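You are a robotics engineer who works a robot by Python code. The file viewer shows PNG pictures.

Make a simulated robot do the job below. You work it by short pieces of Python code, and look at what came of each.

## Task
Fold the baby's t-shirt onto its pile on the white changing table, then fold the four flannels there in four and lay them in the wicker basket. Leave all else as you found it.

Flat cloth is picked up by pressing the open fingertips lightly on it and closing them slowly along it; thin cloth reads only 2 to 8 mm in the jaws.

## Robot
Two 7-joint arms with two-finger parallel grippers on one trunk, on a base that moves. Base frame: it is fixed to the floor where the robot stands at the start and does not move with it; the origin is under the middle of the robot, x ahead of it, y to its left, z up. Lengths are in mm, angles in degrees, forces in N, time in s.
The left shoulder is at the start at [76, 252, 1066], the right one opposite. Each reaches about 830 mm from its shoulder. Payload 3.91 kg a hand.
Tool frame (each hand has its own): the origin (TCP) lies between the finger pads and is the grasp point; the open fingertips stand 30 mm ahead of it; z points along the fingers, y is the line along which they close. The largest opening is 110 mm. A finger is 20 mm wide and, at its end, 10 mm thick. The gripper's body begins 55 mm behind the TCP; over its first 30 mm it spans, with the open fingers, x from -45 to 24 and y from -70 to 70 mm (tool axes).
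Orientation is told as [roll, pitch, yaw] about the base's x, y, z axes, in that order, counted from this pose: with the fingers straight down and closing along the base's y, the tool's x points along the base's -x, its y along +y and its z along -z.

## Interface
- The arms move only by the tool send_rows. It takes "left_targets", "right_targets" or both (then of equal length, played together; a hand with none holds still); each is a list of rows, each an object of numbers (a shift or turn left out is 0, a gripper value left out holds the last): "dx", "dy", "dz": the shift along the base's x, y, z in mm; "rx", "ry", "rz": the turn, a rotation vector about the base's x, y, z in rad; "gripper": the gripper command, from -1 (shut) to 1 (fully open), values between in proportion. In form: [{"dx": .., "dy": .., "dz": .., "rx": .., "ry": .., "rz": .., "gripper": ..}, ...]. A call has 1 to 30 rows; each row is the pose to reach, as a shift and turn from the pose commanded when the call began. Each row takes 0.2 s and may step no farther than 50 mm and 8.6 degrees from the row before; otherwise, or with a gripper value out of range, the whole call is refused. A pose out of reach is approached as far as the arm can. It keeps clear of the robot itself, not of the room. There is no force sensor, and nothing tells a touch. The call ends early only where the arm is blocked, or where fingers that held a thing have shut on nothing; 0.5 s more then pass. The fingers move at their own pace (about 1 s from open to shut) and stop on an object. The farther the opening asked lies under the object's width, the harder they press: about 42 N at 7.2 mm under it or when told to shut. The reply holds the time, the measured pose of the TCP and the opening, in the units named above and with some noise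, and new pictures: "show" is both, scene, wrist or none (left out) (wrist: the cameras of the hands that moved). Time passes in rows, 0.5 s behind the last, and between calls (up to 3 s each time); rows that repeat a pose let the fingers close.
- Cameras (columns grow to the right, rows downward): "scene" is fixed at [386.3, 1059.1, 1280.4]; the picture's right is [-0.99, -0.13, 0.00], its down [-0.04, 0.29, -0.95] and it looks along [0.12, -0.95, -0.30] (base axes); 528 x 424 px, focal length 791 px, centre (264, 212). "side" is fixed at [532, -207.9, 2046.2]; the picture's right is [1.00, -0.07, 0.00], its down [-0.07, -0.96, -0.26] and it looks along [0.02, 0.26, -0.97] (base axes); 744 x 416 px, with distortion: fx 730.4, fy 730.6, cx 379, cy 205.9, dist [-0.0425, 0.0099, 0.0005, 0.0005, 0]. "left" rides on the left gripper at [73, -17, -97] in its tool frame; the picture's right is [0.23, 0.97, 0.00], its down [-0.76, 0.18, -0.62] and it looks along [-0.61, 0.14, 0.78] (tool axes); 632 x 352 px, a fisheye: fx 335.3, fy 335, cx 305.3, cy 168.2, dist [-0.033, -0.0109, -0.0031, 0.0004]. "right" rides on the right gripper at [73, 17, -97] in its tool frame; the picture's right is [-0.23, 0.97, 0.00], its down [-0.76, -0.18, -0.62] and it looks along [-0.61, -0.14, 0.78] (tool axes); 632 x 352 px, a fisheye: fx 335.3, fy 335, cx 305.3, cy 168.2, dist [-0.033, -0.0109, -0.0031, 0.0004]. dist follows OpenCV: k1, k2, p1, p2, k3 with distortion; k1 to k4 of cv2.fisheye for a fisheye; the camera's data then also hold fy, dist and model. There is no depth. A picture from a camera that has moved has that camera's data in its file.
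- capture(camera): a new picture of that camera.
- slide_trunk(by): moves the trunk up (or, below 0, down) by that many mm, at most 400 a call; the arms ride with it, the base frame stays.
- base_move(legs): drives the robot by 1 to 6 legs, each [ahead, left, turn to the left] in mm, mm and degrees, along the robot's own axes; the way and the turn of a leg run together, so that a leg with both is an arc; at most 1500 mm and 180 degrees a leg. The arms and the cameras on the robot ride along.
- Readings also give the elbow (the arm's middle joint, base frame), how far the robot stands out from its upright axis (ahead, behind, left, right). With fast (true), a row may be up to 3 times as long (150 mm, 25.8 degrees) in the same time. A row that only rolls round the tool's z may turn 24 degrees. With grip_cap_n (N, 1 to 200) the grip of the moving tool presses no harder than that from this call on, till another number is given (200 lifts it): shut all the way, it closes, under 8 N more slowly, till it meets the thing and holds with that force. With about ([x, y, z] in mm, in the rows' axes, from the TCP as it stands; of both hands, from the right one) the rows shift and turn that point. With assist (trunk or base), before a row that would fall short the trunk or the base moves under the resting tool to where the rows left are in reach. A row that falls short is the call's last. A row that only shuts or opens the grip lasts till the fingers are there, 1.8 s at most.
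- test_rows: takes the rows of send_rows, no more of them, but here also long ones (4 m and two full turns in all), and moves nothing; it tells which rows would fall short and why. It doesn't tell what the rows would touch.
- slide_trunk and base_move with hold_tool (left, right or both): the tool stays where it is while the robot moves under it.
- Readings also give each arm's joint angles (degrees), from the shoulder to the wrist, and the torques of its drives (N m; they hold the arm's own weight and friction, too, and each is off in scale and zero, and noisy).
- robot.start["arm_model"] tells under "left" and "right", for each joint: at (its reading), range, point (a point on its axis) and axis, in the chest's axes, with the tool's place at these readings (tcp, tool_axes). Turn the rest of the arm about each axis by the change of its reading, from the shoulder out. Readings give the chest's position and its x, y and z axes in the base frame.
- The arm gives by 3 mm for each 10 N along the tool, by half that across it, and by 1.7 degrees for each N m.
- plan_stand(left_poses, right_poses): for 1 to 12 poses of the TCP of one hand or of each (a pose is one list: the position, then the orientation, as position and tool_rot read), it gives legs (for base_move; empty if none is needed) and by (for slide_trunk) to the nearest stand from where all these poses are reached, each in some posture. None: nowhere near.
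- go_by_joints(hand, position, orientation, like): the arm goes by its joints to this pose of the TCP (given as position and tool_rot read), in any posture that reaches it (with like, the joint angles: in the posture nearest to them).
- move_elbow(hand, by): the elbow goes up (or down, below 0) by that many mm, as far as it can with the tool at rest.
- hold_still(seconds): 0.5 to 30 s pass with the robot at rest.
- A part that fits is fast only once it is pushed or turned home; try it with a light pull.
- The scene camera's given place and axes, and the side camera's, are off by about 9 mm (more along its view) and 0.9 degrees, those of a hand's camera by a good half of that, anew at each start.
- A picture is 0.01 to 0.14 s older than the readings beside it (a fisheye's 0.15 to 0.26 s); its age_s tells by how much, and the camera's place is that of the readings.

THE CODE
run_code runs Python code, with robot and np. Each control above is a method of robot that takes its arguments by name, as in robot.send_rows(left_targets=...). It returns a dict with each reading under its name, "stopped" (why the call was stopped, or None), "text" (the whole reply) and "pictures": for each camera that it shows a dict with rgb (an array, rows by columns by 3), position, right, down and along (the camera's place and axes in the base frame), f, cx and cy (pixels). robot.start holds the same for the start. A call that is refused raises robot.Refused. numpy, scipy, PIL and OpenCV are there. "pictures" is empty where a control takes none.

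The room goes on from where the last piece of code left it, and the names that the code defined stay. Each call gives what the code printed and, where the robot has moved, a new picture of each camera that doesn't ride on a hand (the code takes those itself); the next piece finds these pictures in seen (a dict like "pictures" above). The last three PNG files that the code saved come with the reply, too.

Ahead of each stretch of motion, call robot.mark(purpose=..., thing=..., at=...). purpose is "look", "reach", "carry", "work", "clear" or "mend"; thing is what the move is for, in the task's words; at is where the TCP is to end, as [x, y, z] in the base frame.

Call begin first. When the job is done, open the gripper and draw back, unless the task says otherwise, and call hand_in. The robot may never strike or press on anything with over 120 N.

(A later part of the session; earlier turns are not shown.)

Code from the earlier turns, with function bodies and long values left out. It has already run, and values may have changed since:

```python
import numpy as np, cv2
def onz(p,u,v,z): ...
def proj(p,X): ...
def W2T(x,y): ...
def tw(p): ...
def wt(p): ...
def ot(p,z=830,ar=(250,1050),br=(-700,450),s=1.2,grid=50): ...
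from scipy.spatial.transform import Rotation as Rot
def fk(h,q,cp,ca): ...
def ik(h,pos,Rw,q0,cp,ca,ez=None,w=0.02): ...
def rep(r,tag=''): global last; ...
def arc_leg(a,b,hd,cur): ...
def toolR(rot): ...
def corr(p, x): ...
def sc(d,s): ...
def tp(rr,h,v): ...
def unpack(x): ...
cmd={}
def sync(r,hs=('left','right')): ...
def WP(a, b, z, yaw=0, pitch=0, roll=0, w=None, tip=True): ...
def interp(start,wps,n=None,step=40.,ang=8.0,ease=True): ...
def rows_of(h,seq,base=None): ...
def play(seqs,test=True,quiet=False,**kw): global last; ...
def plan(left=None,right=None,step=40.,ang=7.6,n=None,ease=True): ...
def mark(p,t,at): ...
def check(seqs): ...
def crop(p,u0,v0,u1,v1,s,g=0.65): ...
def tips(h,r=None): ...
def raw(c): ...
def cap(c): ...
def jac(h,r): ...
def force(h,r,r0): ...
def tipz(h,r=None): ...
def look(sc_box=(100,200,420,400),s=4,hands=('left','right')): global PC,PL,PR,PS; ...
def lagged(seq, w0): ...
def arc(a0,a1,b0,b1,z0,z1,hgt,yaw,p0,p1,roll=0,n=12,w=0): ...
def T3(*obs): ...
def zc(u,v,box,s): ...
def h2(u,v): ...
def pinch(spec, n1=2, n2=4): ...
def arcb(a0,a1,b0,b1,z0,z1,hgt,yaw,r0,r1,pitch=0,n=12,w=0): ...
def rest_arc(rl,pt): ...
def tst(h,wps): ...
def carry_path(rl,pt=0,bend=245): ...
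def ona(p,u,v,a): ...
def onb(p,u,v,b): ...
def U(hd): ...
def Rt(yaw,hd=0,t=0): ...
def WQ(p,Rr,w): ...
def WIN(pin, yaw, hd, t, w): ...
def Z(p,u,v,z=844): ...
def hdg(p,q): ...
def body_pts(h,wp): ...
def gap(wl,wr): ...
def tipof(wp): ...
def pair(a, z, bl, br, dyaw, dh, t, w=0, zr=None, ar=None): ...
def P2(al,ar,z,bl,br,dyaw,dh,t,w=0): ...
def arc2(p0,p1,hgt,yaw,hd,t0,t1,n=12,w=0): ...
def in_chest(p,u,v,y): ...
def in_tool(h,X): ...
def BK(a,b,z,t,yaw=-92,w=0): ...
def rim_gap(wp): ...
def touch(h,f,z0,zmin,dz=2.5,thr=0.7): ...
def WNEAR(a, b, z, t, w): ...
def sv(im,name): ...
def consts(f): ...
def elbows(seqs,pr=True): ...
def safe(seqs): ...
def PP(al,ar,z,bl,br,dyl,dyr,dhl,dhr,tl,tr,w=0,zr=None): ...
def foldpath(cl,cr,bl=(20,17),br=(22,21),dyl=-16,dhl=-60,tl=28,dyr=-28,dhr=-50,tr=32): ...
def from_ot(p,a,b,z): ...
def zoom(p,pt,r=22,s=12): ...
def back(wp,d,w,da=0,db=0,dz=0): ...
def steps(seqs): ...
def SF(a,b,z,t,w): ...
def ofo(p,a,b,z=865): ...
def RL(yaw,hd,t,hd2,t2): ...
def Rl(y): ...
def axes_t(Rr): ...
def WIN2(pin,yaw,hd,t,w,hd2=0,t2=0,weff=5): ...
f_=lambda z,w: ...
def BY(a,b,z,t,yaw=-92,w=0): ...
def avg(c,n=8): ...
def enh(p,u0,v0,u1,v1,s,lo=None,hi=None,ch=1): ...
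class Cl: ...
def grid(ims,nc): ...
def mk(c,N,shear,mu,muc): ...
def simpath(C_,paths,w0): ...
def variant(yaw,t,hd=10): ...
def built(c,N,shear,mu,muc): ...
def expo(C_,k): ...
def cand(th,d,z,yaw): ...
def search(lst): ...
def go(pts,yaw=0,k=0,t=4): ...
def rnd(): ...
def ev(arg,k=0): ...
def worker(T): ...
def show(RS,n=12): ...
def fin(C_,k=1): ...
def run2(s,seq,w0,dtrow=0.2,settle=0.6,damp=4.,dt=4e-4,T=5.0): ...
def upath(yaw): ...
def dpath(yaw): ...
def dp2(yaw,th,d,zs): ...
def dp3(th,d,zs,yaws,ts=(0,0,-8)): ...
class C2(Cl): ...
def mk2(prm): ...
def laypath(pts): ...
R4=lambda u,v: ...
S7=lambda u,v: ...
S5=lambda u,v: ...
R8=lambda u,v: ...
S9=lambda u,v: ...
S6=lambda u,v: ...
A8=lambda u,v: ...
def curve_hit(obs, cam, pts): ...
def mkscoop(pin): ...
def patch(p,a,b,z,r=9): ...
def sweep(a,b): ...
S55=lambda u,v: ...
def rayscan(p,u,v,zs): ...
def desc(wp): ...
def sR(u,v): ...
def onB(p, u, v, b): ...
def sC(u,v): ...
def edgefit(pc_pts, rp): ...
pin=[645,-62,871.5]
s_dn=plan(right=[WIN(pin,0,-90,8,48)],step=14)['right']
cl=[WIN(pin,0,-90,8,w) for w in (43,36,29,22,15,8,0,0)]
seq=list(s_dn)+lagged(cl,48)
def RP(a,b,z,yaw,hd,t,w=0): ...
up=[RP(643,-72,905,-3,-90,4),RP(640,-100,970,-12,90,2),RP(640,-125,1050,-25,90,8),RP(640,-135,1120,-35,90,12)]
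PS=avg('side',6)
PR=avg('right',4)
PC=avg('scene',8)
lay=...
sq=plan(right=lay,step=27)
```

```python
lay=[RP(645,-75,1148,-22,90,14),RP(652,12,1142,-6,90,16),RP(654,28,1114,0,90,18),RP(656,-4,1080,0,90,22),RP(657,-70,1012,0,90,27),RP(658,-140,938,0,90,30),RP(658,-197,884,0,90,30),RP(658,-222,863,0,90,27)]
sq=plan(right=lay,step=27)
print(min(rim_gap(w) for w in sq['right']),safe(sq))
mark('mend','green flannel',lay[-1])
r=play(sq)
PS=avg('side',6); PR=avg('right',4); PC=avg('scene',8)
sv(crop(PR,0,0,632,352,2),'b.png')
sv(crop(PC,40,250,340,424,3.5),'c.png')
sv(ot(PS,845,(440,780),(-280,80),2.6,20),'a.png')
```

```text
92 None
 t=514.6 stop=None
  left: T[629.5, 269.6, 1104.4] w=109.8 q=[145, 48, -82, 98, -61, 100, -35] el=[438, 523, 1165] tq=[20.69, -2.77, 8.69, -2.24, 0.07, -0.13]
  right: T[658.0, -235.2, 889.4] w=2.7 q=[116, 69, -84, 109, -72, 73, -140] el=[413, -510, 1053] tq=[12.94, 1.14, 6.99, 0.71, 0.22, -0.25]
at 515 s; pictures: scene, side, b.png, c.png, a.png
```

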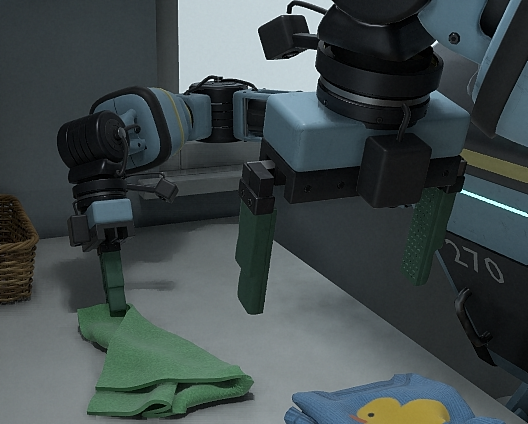

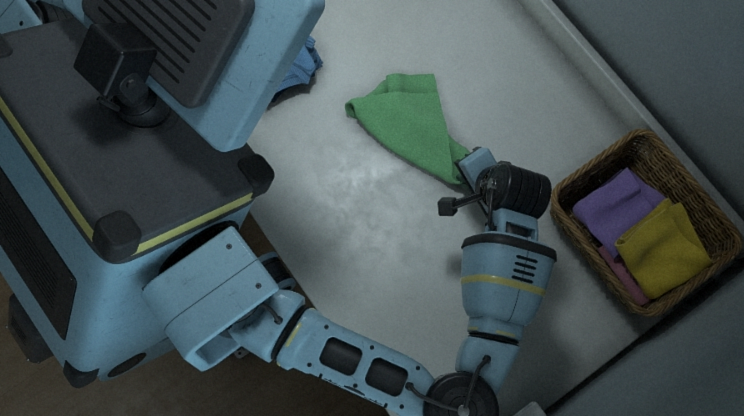

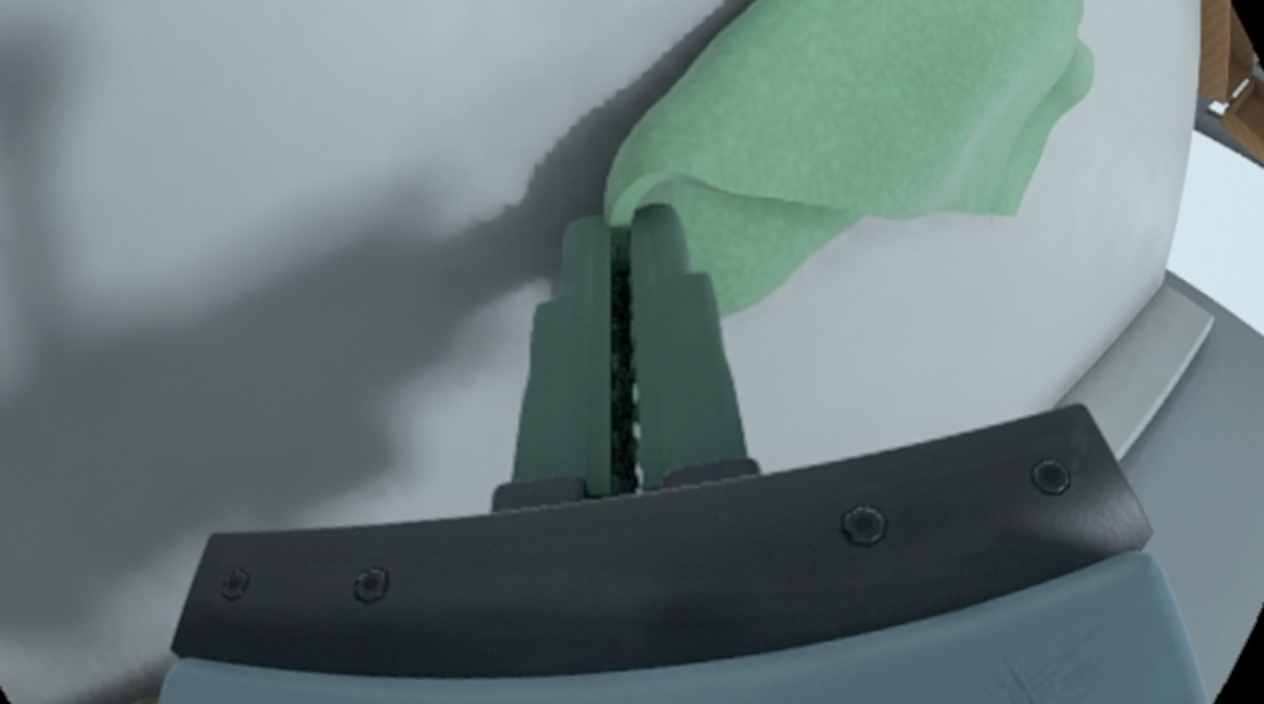

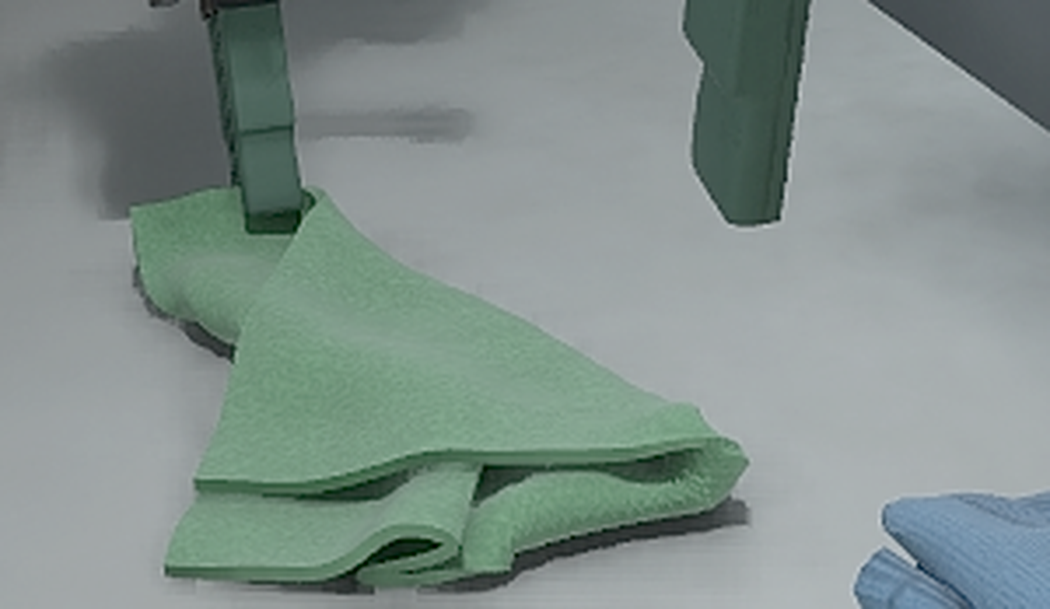

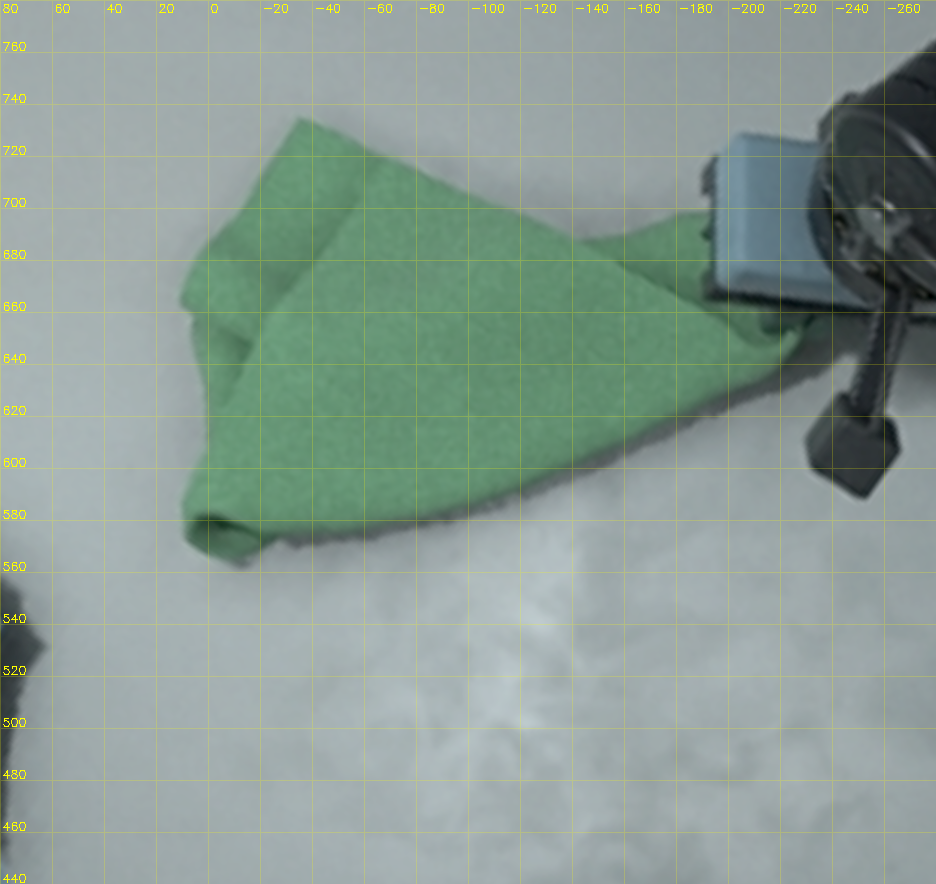

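```python
PC=avg('scene',10); PR=avg('right',8); PS=avg('side',10)
sv(enh(PR,320,40,560,170,4.5),'a.png')
sv(enh(PC,70,295,200,424,7),'b.png')
sv(enh(PS,370,60,480,190,7),'c.png')
```

```text
at 515 s; pictures: a.png, b.png, c.png
```

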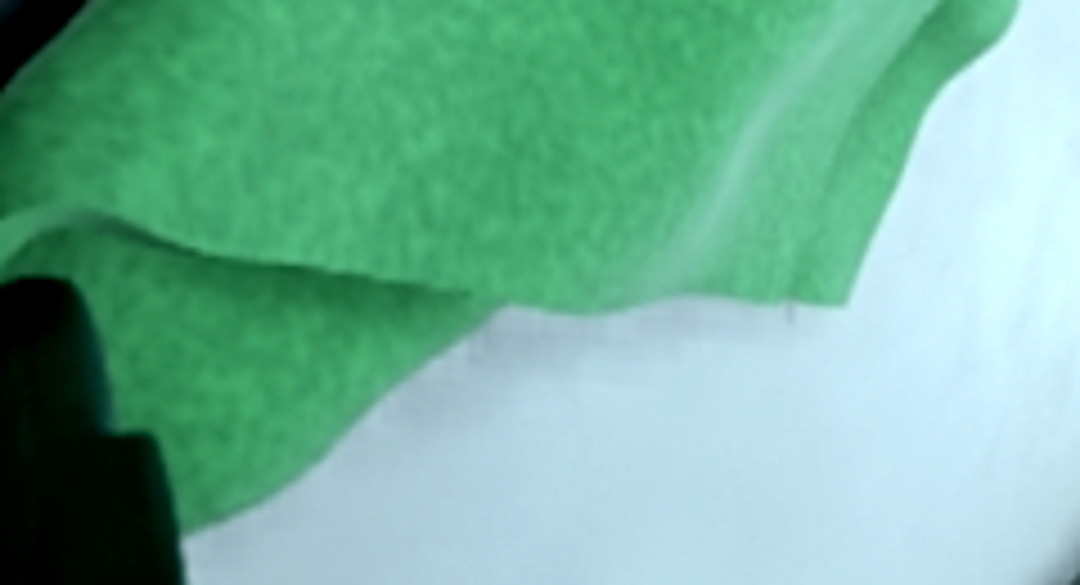

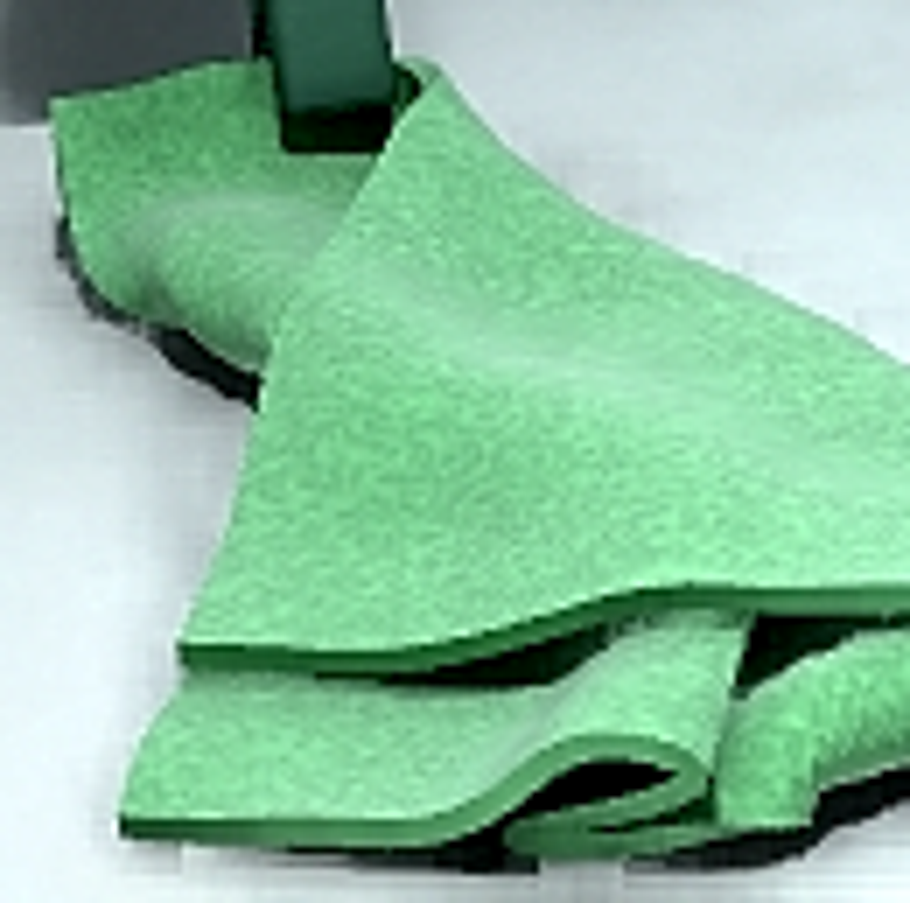

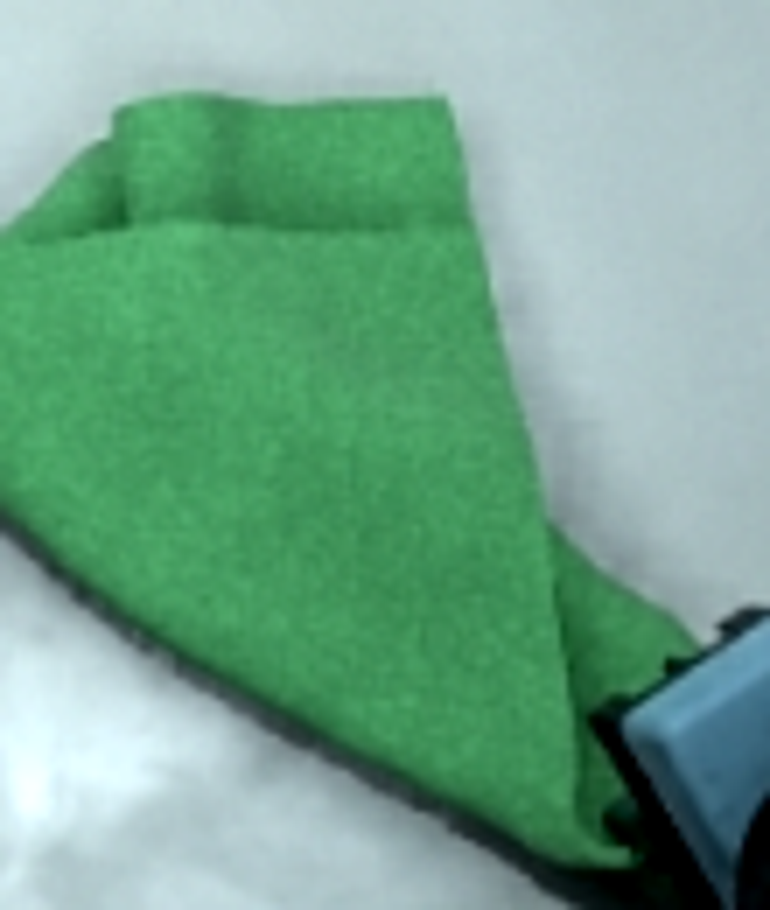

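```python
sC=lambda u,v:(PC,70+u/7,295+v/7)
sR=lambda u,v:(PR,320+u/4.5,40+v/4.5)
sS=lambda u,v:(PS,370+u/7,60+v/7)
print('top corner'); T3(sC(180,645),sR(790,300),sS(472,225)); T3(sC(180,645),sS(472,225)); T3(sC(180,645),sR(790,300))
print('low corner'); T3(sC(120,818),sR(849,304),sS(447,96)); T3(sC(120,818),sS(447,96)); T3(sC(120,818),sR(849,304))
def planehit(pA,uvA,obs):
    o=wt(pA['position']); A=wt(onz(*uvA[0],860))-o; B=wt(onz(*uvA[1],860))-o; n=np.cross(A,B)
    for c in obs:
        p1=wt(onz(*c,900)); p2=wt(onz(*c,850)); t=np.dot(o-p1,n)/np.dot(p2-p1,n); print(np.round(p1+t*(p2-p1),1))
print('edge by side x wrist')
planehit(PS,[sS(472,225),sS(545,520)],[sR(*q) for q in [(790,300),(740,297),(690,295),(640,306),(590,314),(540,310),(500,303)]])
print('edge by side x scene')
planehit(PS,[sS(472,225),sS(545,520)],[sC(*q) for q in [(180,645),(205,585),(230,520),(248,450),(260,400)]])
```

```text
top corner
[719.  -68.6 850.7] [1.5, 2.4, 2.1]
[719.  -69.9 848.3] [0.5, 0.5]
[720.5 -65.1 851.2] [0.1, 0.1]
low corner
[736.4 -34.3 844.2] [1.2, 1.8, 1.6]
[736.4 -35.2 842.3] [0.0, 0.0]
[737.5 -31.6 844.7] [0.3, 0.3]
edge by side x wrist
[717.8 -69.2 853.9]
[711.2 -84.7 853.5]
[704.8 -99.4 853.7]
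[ 692.9 -123.4  863. ]
[ 684.5 -140.6  868.6]
[ 681.6 -148.1  866.6]
[ 680.8 -151.5  862.8]
edge by side x scene
[721.1 -62.1 852.9]
[712.5 -83.  850.3]
[ 703.7 -104.   849.1]
[ 697.8 -115.3  854.7]
[ 694.  -122.2  859.4]
at 515 s; pictures: none, as the robot has not moved
```

```python
pinL=np.array([688,-84,849.7])
YL,HL=68,158
app=[RP(660,130,1010,80,-150,8,70),RP(690,-30,930,70,170,7,42),WIN(pinL+[0,0,28],YL,HL,8,36)]
sq=plan(left=app,step=38)
print(len(sq['left']),safe(sq),[round(gap(w,cmd['right'])) for w in sq['left']],gap(WIN(pinL,YL,HL,8,36),cmd['right']))
check(sq)
```

```text
12 None [421, 384, 345, 304, 262, 222, 182, 143, 106, 74, 46, 24] 18.819613302013053
left 12 err 12.8 q [125, -22, -90, 37, -83, 97, -55] elbow b 149.0 504.0 z 1083.0 end [ 529.  149. 1083.]
left hand would fall short: row 11, 12, 13 (row 11: the arm would meet the robot's body; short by 33.0 mm and 1.0 degrees; no clear posture reaches the last pose from here; it does with the base 0.0 mm ahead and -100.0 to the left; it does with the tool turned by [2.0, -15.0, 0.0] degrees about the base axes; with assist the robot looks for a place from which the rows are in reach)
at 515 s; pictures: scene, side
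```

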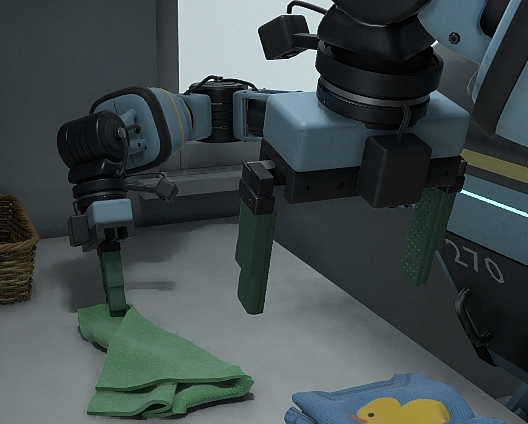

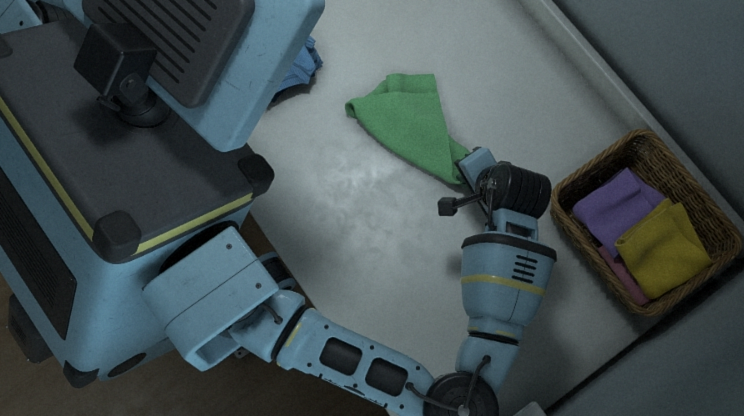

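```python
def axesT(yaw,hd,t):
    Rl_=Rot.from_rotvec(np.radians(t)*np.array([np.sin(np.radians(hd)),-np.cos(np.radians(hd)),0]))
    yv=Rl_.apply([-np.sin(np.radians(yaw)),np.cos(np.radians(yaw)),0]); zv=Rl_.apply([0,0,-1]); xv=np.cross(yv,zv)
    return xv,yv,zv
def WG(pin,yaw,hd,t,w,sgn):
    xv,yv,zv=axesT(yaw,hd,t)
    return WQ(np.array(pin,float)+sgn*yv*max(w,4)/2,Rt(yaw,hd,t),w)
for hd_,t_ in [(225,18),(230,22),(235,26)]:
    xv,yv,zv=axesT(68,hd_,t_)
    pinL=np.array([683,-97,852.5])
    app=[RP(660,130,1010,80,-110,16,70),RP(690,-30,930,70,-125,t_,42),WG(pinL+[0,0,28],68,hd_,t_,36,-1),WG(pinL,68,hd_,t_,36,-1)]
    sq=plan(left=app,step=38)
    print(hd_,t_,np.round(xv,2),np.round(yv,2),len(sq['left']),safe(sq),round(min(gap(w,cmd['right']) for w in sq['left'])))
    check(sq)
```

```text
225 18 [-0.34 -0.9   0.28] [-0.91  0.39  0.12] 12 None 44
left 12 err 0.0 q [122, -18, -92, 38, -71, 87, -60] elbow b 171.0 508.0 z 1065.0 end [ 538.  171. 1065.]
left hand would fall short: row 11, 12, 13 (row 11: the arm would meet the robot's body; short by 18.0 mm and 1.0 degrees; no clear posture reaches the last pose from here; it does with the base 100.0 mm ahead and 0.0 to the left; it does with the tool turned by [3.0, -14.0, 4.0] degrees about the base axes; with assist the robot looks for a place from which the rows are in reach)
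230 22 [-0.33 -0.87  0.36] [-0.91  0.39  0.12] 12 None 55
left 12 err 0.0 q [121, -15, -90, 41, -69, 84, -60] elbow b 186.0 508.0 z 1059.0 end [ 543.  186. 1059.]
every row is in reach
235 26 [-0.32 -0.85  0.43] [-0.91  0.39  0.1 ] 12 None 66
left 12 err 0.0 q [119, -12, -89, 45, -68, 82, -60] elbow b 204.0 508.0 z 1053.0 end [ 548.  204. 1053.]
every row is in reach
at 515 s; pictures: scene, side
```

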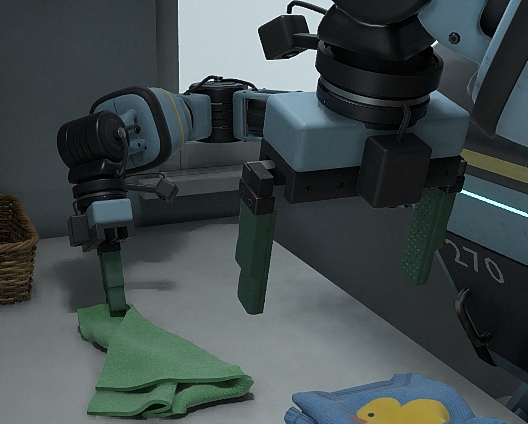

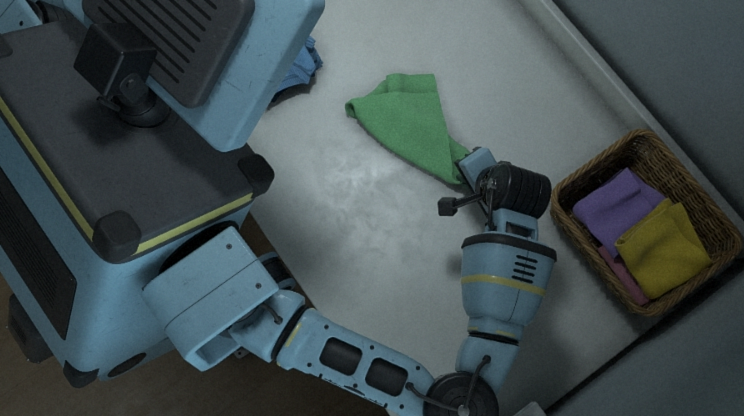

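```python
hd_,t_=231,23
pinL=np.array([684,-94,852.7])
app=[RP(660,130,1010,80,-110,17,70),RP(692,-30,932,70,-125,t_,42),WG(pinL+[0,0,26],68,hd_,t_,36,-1)]
sq=plan(left=app,step=38)
mark('mend','green flannel',app[-1])
r=play(sq)
PL=avg('left',6); PC=avg('scene',8); PR=avg('right',6)
sv(crop(PL,0,0,632,352,2),'a.png')
sv(enh(PC,50,280,200,424,6),'b.png')
sv(enh(PR,320,40,600,220,4),'c.png')
```

```text
t=517.5 stop=None
  left: T[706.9, -92.0, 904.1] w=37.6 q=[122, -14, -88, 42, -69, 86, -59] el=[546, 193, 1070] tq=[26.38, 0.91, 6.5, 0.46, 0.33, -0.11]
  right: T[658.2, -235.3, 889.7] w=2.7 q=[117, 69, -86, 109, -71, 72, -140] el=[413, -510, 1057] tq=[12.21, 1.64, 7.04, 0.71, 0.3, -0.38]
at 518 s; pictures: scene, side, a.png, b.png, c.png
```

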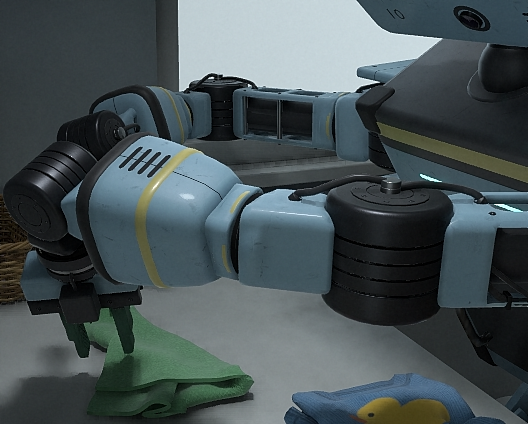

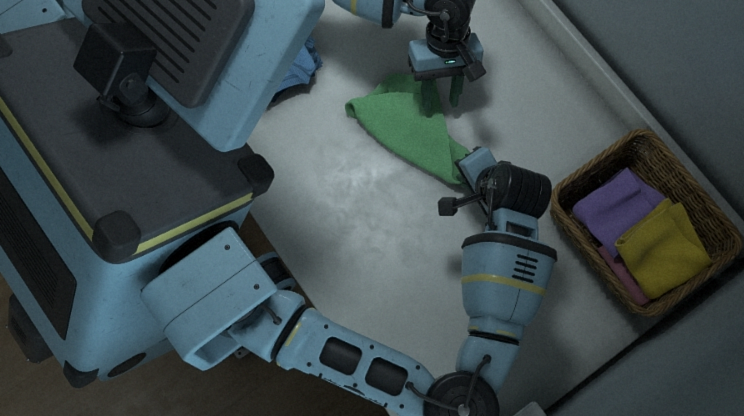

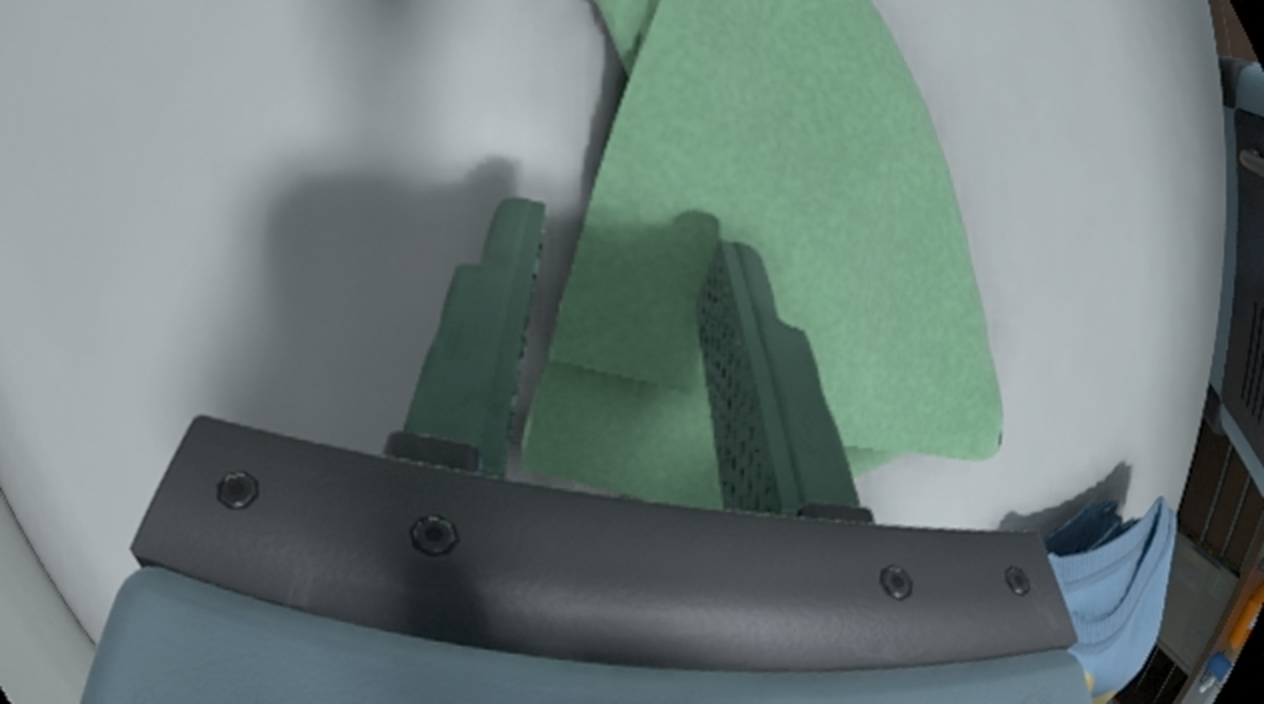

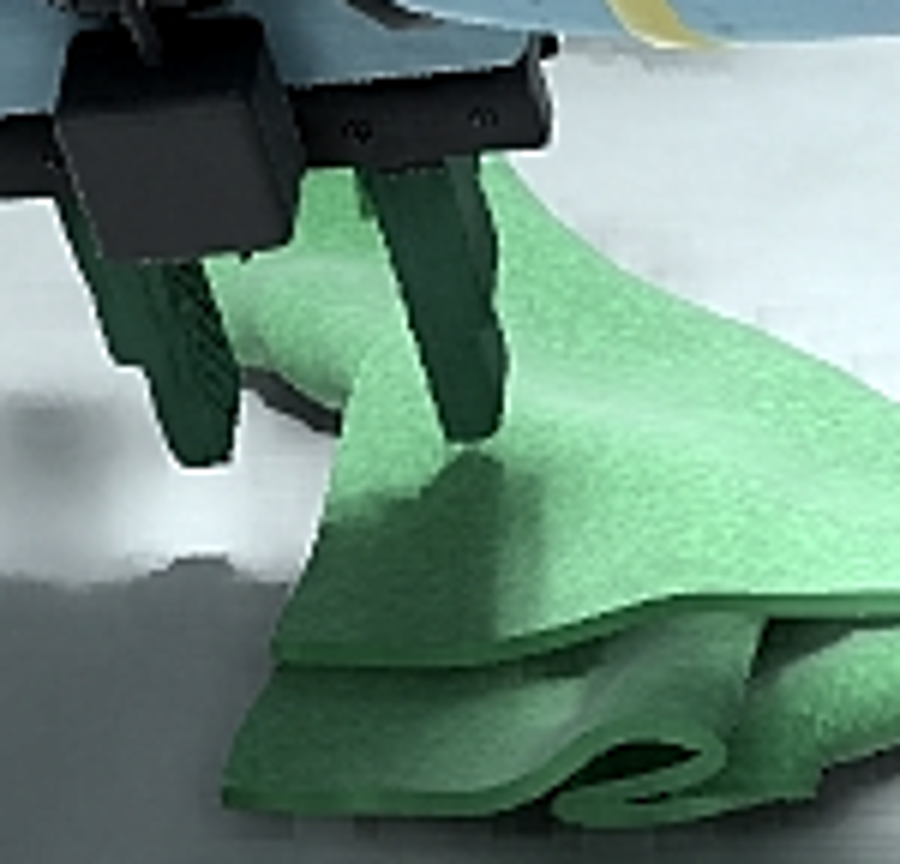

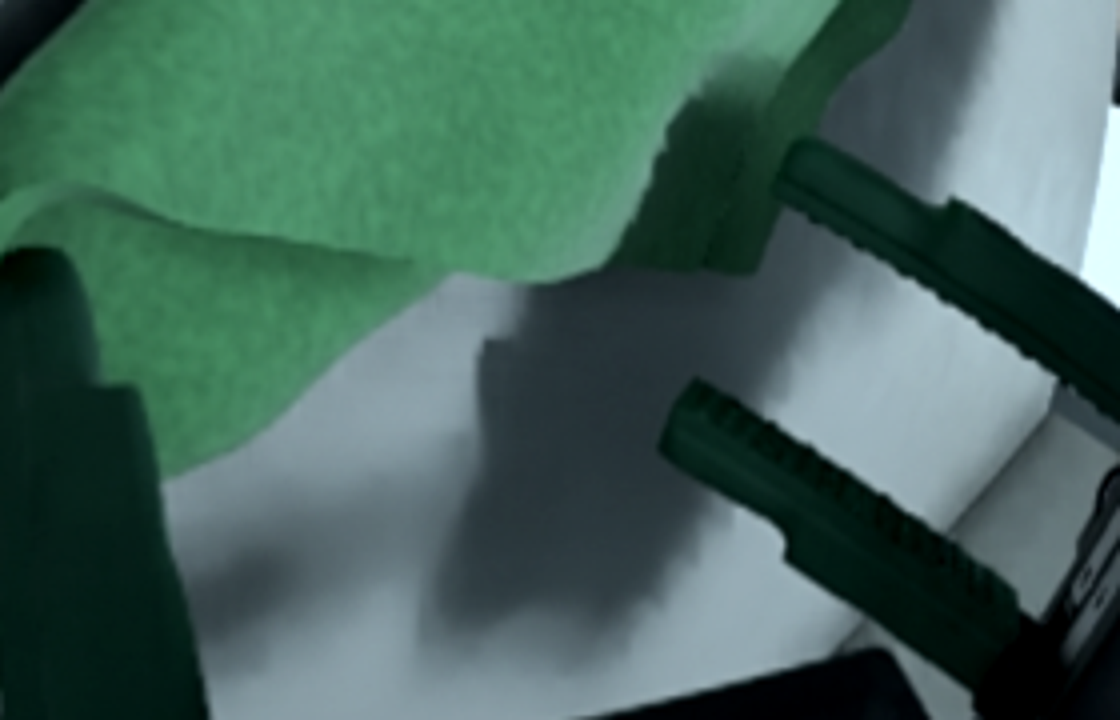

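```python
sC=lambda u,v:(PC,50+u/6,280+v/6)
sR=lambda u,v:(PR,320+u/4,40+v/4)
sL=lambda u,v:(PL,u/2,v/2)
print('top corner L x C'); T3(sC(273,650),sL(551,362))
print('low corner L x C'); T3(sC(223,790),sL(522,470))
print('low corner R x C'); T3(sC(223,790),sR(755,272))
print('edge by L plane x R'); planehit(PL,[sL(551,362),sL(596,180)],[sR(*q) for q in [(705,268),(660,265),(620,265),(590,272),(560,280),(525,283)]])
print('edge at z850',[np.round(wt(onz(*sL(u,v),851)),0) for u,v in [(551,362),(570,275),(585,215),(596,180)]])
xv,yv,zv=axesT(68,hd_,t_); c=tipof(cmd['left'])
for s_ in (-1,1):
    for x_ in (-10,10):
        P_=c+s_*yv*(37.6/2+5)+xv*x_
        pc=proj(PC,tw(P_)); pr=proj(PR,tw(P_))
        print(s_,x_,np.round(P_,1),'scene px',np.round((np.array(pc[:2])-[50,280])*6),'right px',np.round((np.array(pr[:2])-[320,40])*4))
```

```text
top corner L x C
[719.9 -70.8 846.6] [0.3, 0.3]
low corner L x C
[736.4 -36.9 841.5] [0.2, 0.2]
low corner R x C
[737.7 -31.4 845.2] [0.6, 0.6]
edge by L plane x R
[727.6 -55.  846. ]
[718.6 -74.2 847.2]
[711.2 -90.5 849.1]
[ 705.3 -104.5  852.9]
[ 699.9 -117.4  856.6]
[ 695.  -128.5  858.4]
edge at z850 [array([720., -72., 851.]), array([710., -95., 851.]), array([ 703., -110.,  851.]), array([ 698., -118.,  851.])]
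-1 -10 [ 725.4 -101.7  870.2] scene px [[196. 459.]] right px [[665. 402.]]
-1 10 [ 718.9 -119.1  877.7] scene px [[209. 375.]] right px [[641. 433.]]
1 -10 [682.  -83.  875.6] scene px [[458. 434.]] right px [[767. 160.]]
1 10 [ 675.4 -100.4  883.1] scene px [[466. 350.]] right px [[753. 172.]]
at 518 s; pictures: none, as the robot has not moved
```

```python
pinL=np.array([685,-94,851.8])
s_dn=plan(left=[WG(pinL,68,hd_,t_,36,-1)],step=14)['left']
cl=[WG(pinL,68,hd_,t_,w,-1) for w in (32,26,20,14,7,0,0)]
seq=list(s_dn)+lagged(cl,36)
mark('mend','green flannel',seq[-1])
r=play({'left':seq})
PL=avg('left',4); PC=avg('scene',8); PR=avg('right',6)
sv(crop(PL,0,0,632,352,2),'a.png')
sv(enh(PC,50,280,200,424,6),'b.png')
sv(enh(PR,320,40,600,220,4),'c.png')
```

```text
t=519.9 stop=None
  left: T[693.5, -85.3, 880.0] w=3.0 q=[121, -10, -91, 51, -68, 82, -56] el=[552, 217, 1060] tq=[26.29, 1.09, 7.76, 0.49, 0.3, -0.04]
  right: T[658.2, -235.3, 889.7] w=2.7 q=[118, 69, -85, 109, -71, 73, -140] el=[413, -510, 1055] tq=[12.09, 1.17, 7.14, 0.27, 0.28, -0.29]
at 520 s; pictures: scene, side, a.png, b.png, c.png
```

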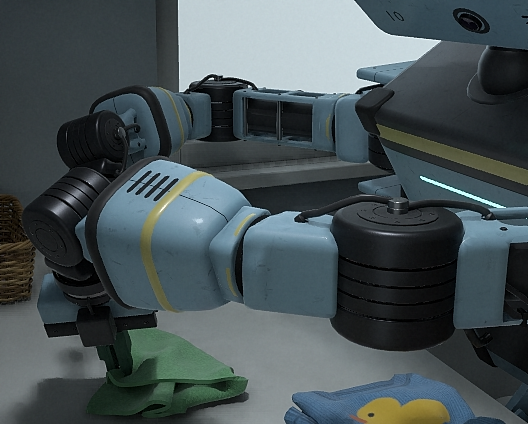

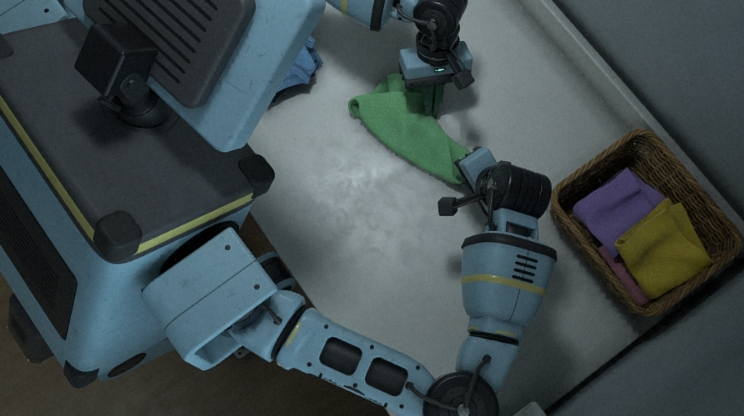

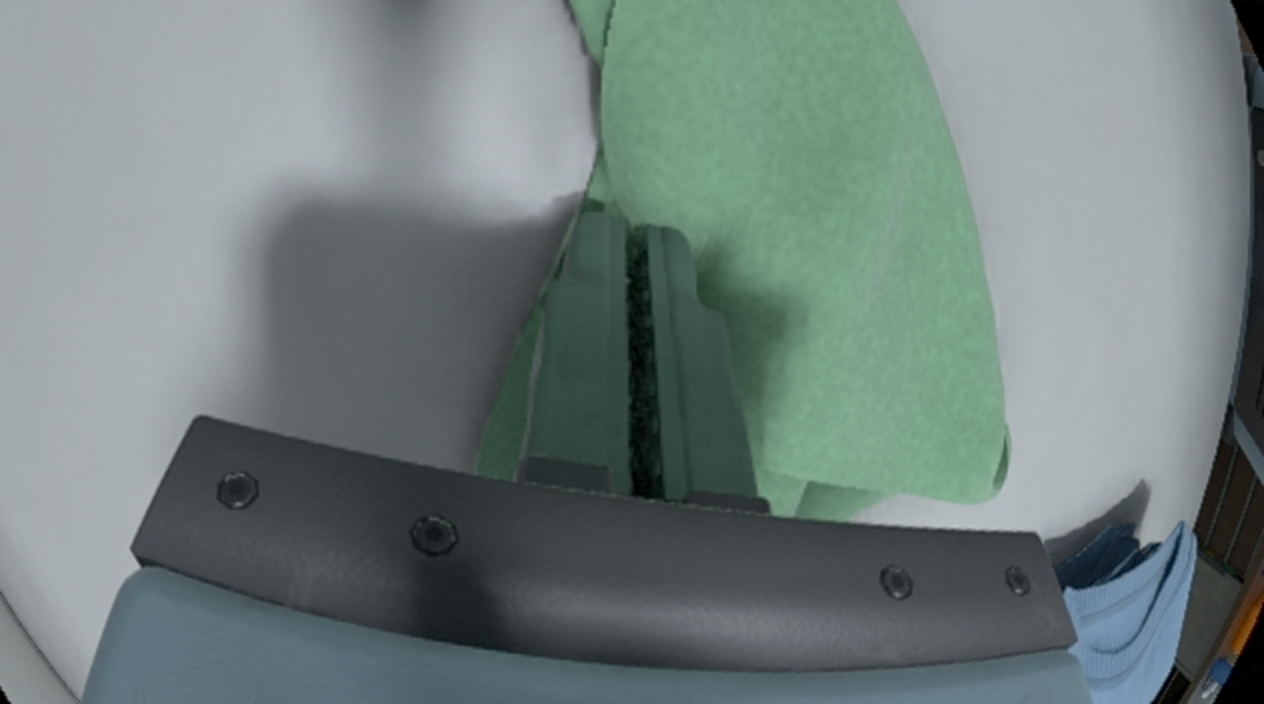

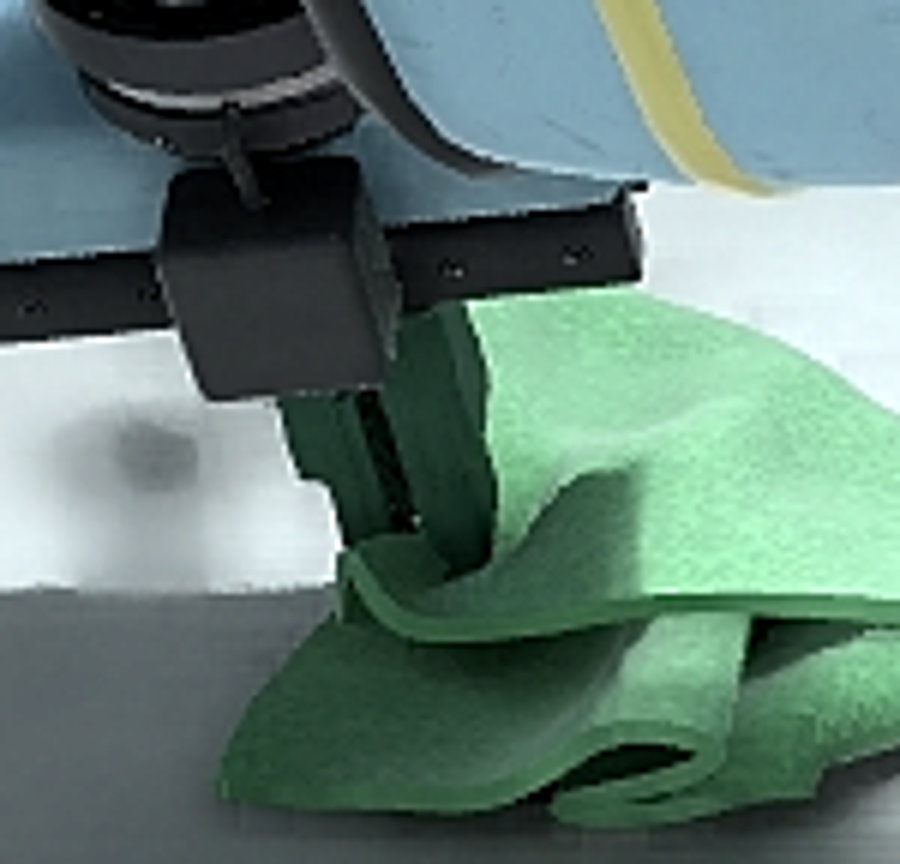

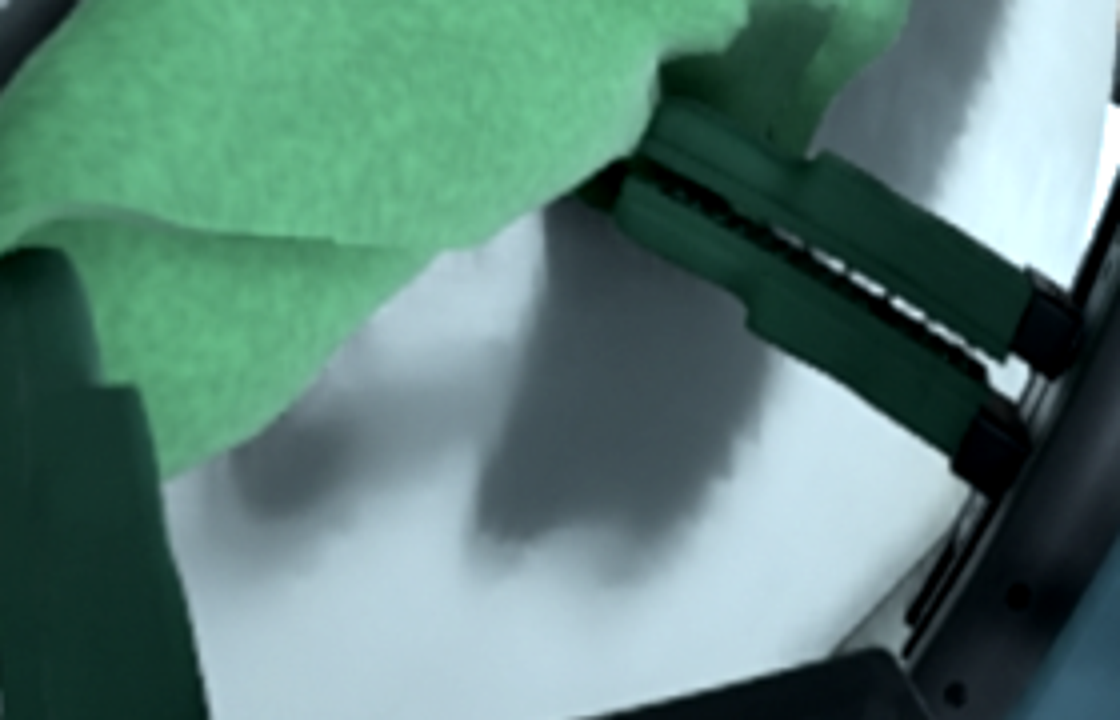

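```python
wl=[RP(690,-88,888,70,233,23),RP(696,-60,952,78,246,23),RP(702,-30,1030,86,260,23),RP(706,-12,1105,90,270,23)]
wr=[RP(660,-220,897,-15,90,25),RP(672,-205,957,-45,90,21),RP(690,-182,1033,-72,90,16),RP(706,-166,1108,-90,90,12)]
sq=plan(left=wl,right=wr,step=24)
print(len(sq['left']),safe(sq),[round(gap(a_,b_)) for a_,b_ in zip(sq['left'],sq['right'])])
print([round(float(np.linalg.norm(tipof(a_)-tipof(b_)))) for a_,b_ in zip(sq['left'],sq['right'])])
check(sq)
```

```text
13 None [59, 60, 64, 71, 80, 87, 88, 76, 64, 56, 51, 47, 45]
[133, 136, 140, 145, 150, 154, 156, 156, 155, 155, 155, 154, 154]
left 13 err 0.0 q [145, 5, -82, 62, -62, 89, -30] elbow b 219.0 304.0 z 1069.0 end [ 530.  303. 1198.]
right 13 err 0.0 q [150, 41, -87, 82, -63, 104, -39] elbow b -509.0 -401.0 z 1060.0 end [ 500. -401. 1193.]
every row is in reach
at 520 s; pictures: scene, side
```

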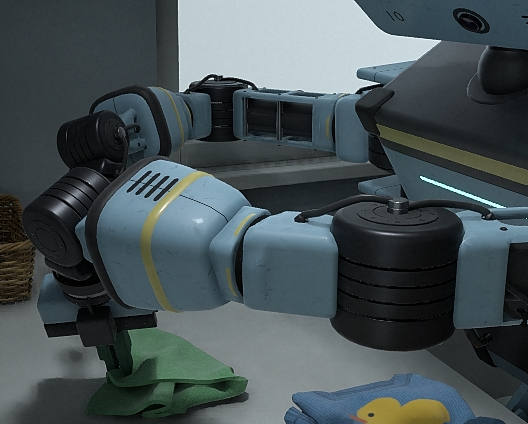

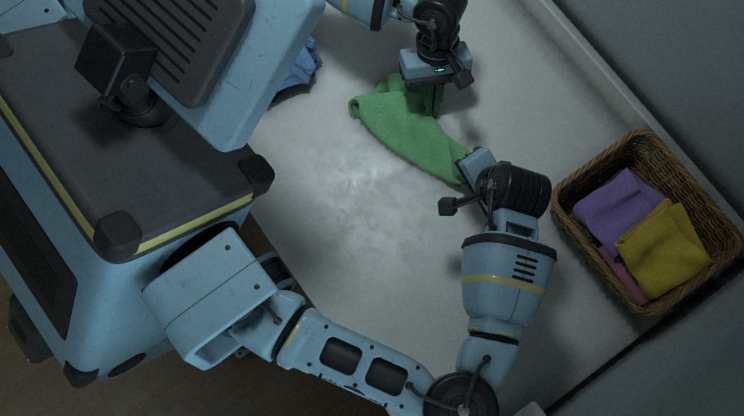

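```python
mark('mend','green flannel',wr[-1])
r=play(sq)
PL=avg('left',4); PC=avg('scene',6); PR=avg('right',4)
sv(crop(PL,0,0,632,352,1.6),'a.png')
sv(crop(PC,0,60,260,424,2.6),'b.png')
sv(crop(PR,0,0,632,352,1.6),'c.png')
```

```text
t=523.0 stop=None
  left: T[705.7, 0.4, 1132.9] w=3.0 q=[144, 5, -80, 62, -63, 90, -30] el=[532, 303, 1196] tq=[25.44, 2.77, 8.38, -1.48, 0.16, -0.35]
  right: T[706.3, -171.4, 1137.5] w=2.7 q=[150, 41, -87, 82, -63, 104, -39] el=[500, -401, 1193] tq=[15.66, -1.46, 5.76, -1.19, 0.13, -0.22]
at 525 s; pictures: scene, side, a.png, b.png, c.png
```

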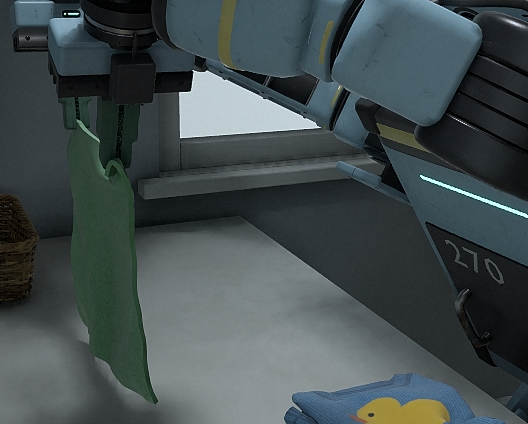

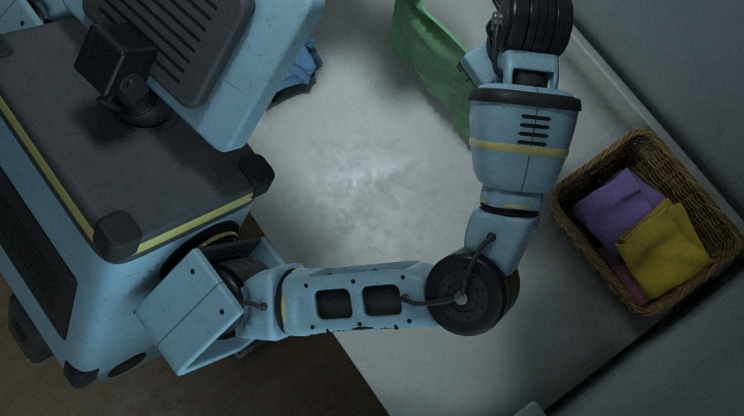

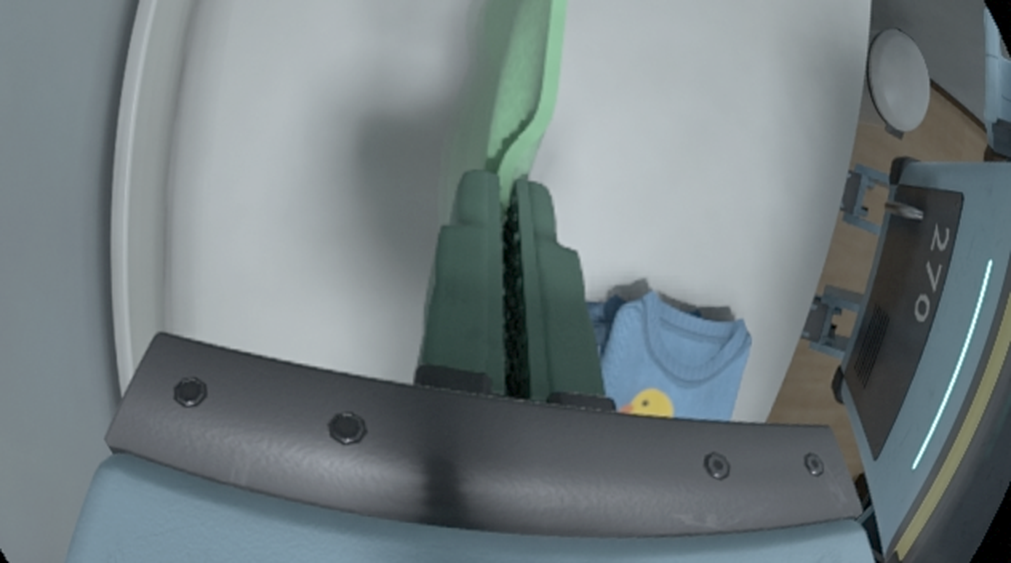

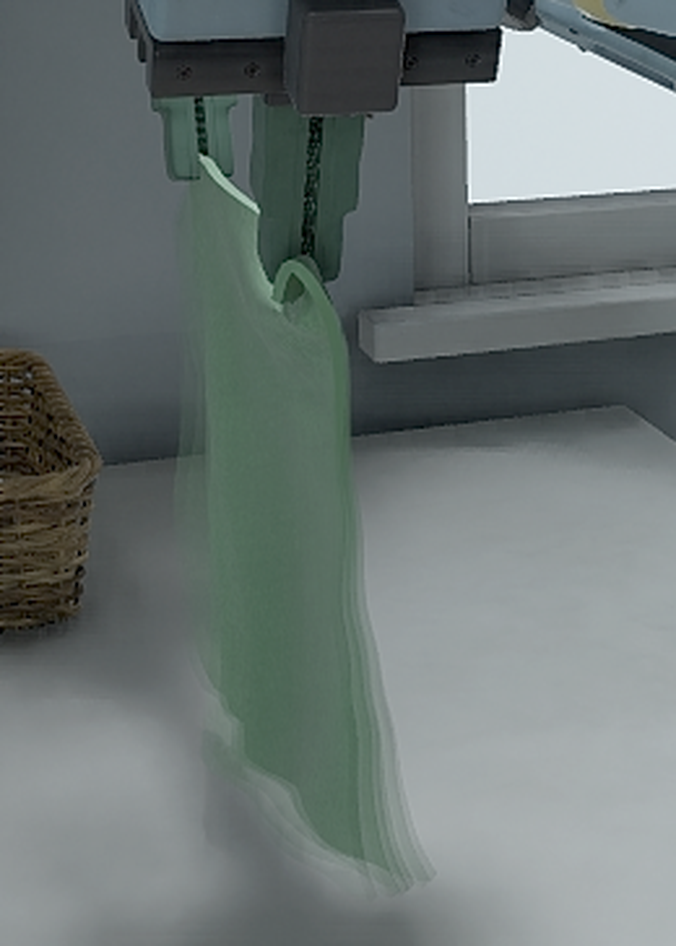

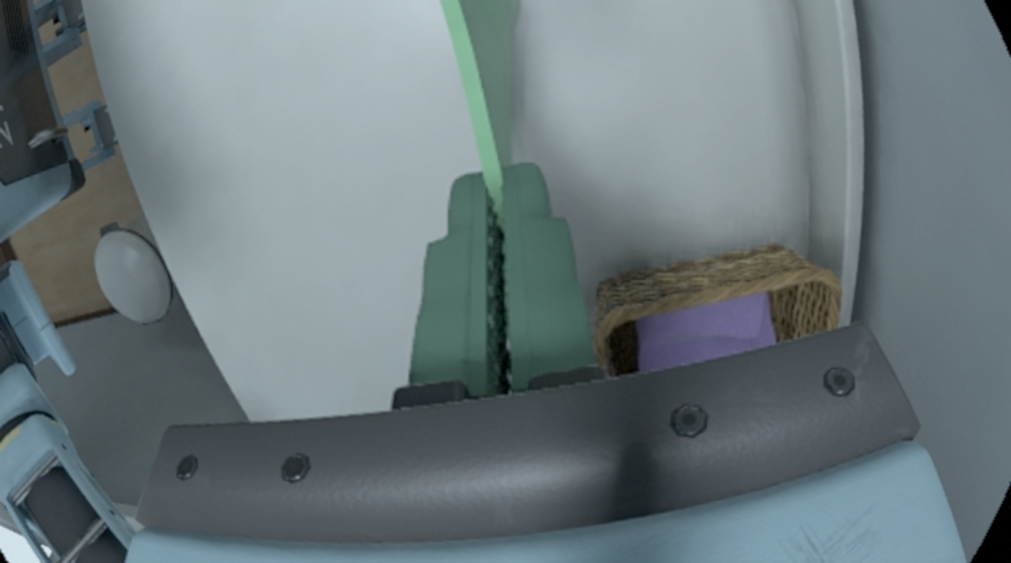

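```python
PC=avg('scene',6); PS=avg('side',6)
sv(crop(PC,30,90,230,424,3),'a.png')
sv(crop(PS,360,0,520,180,5),'b.png')
```

```text
at 528 s; pictures: a.png, b.png
```

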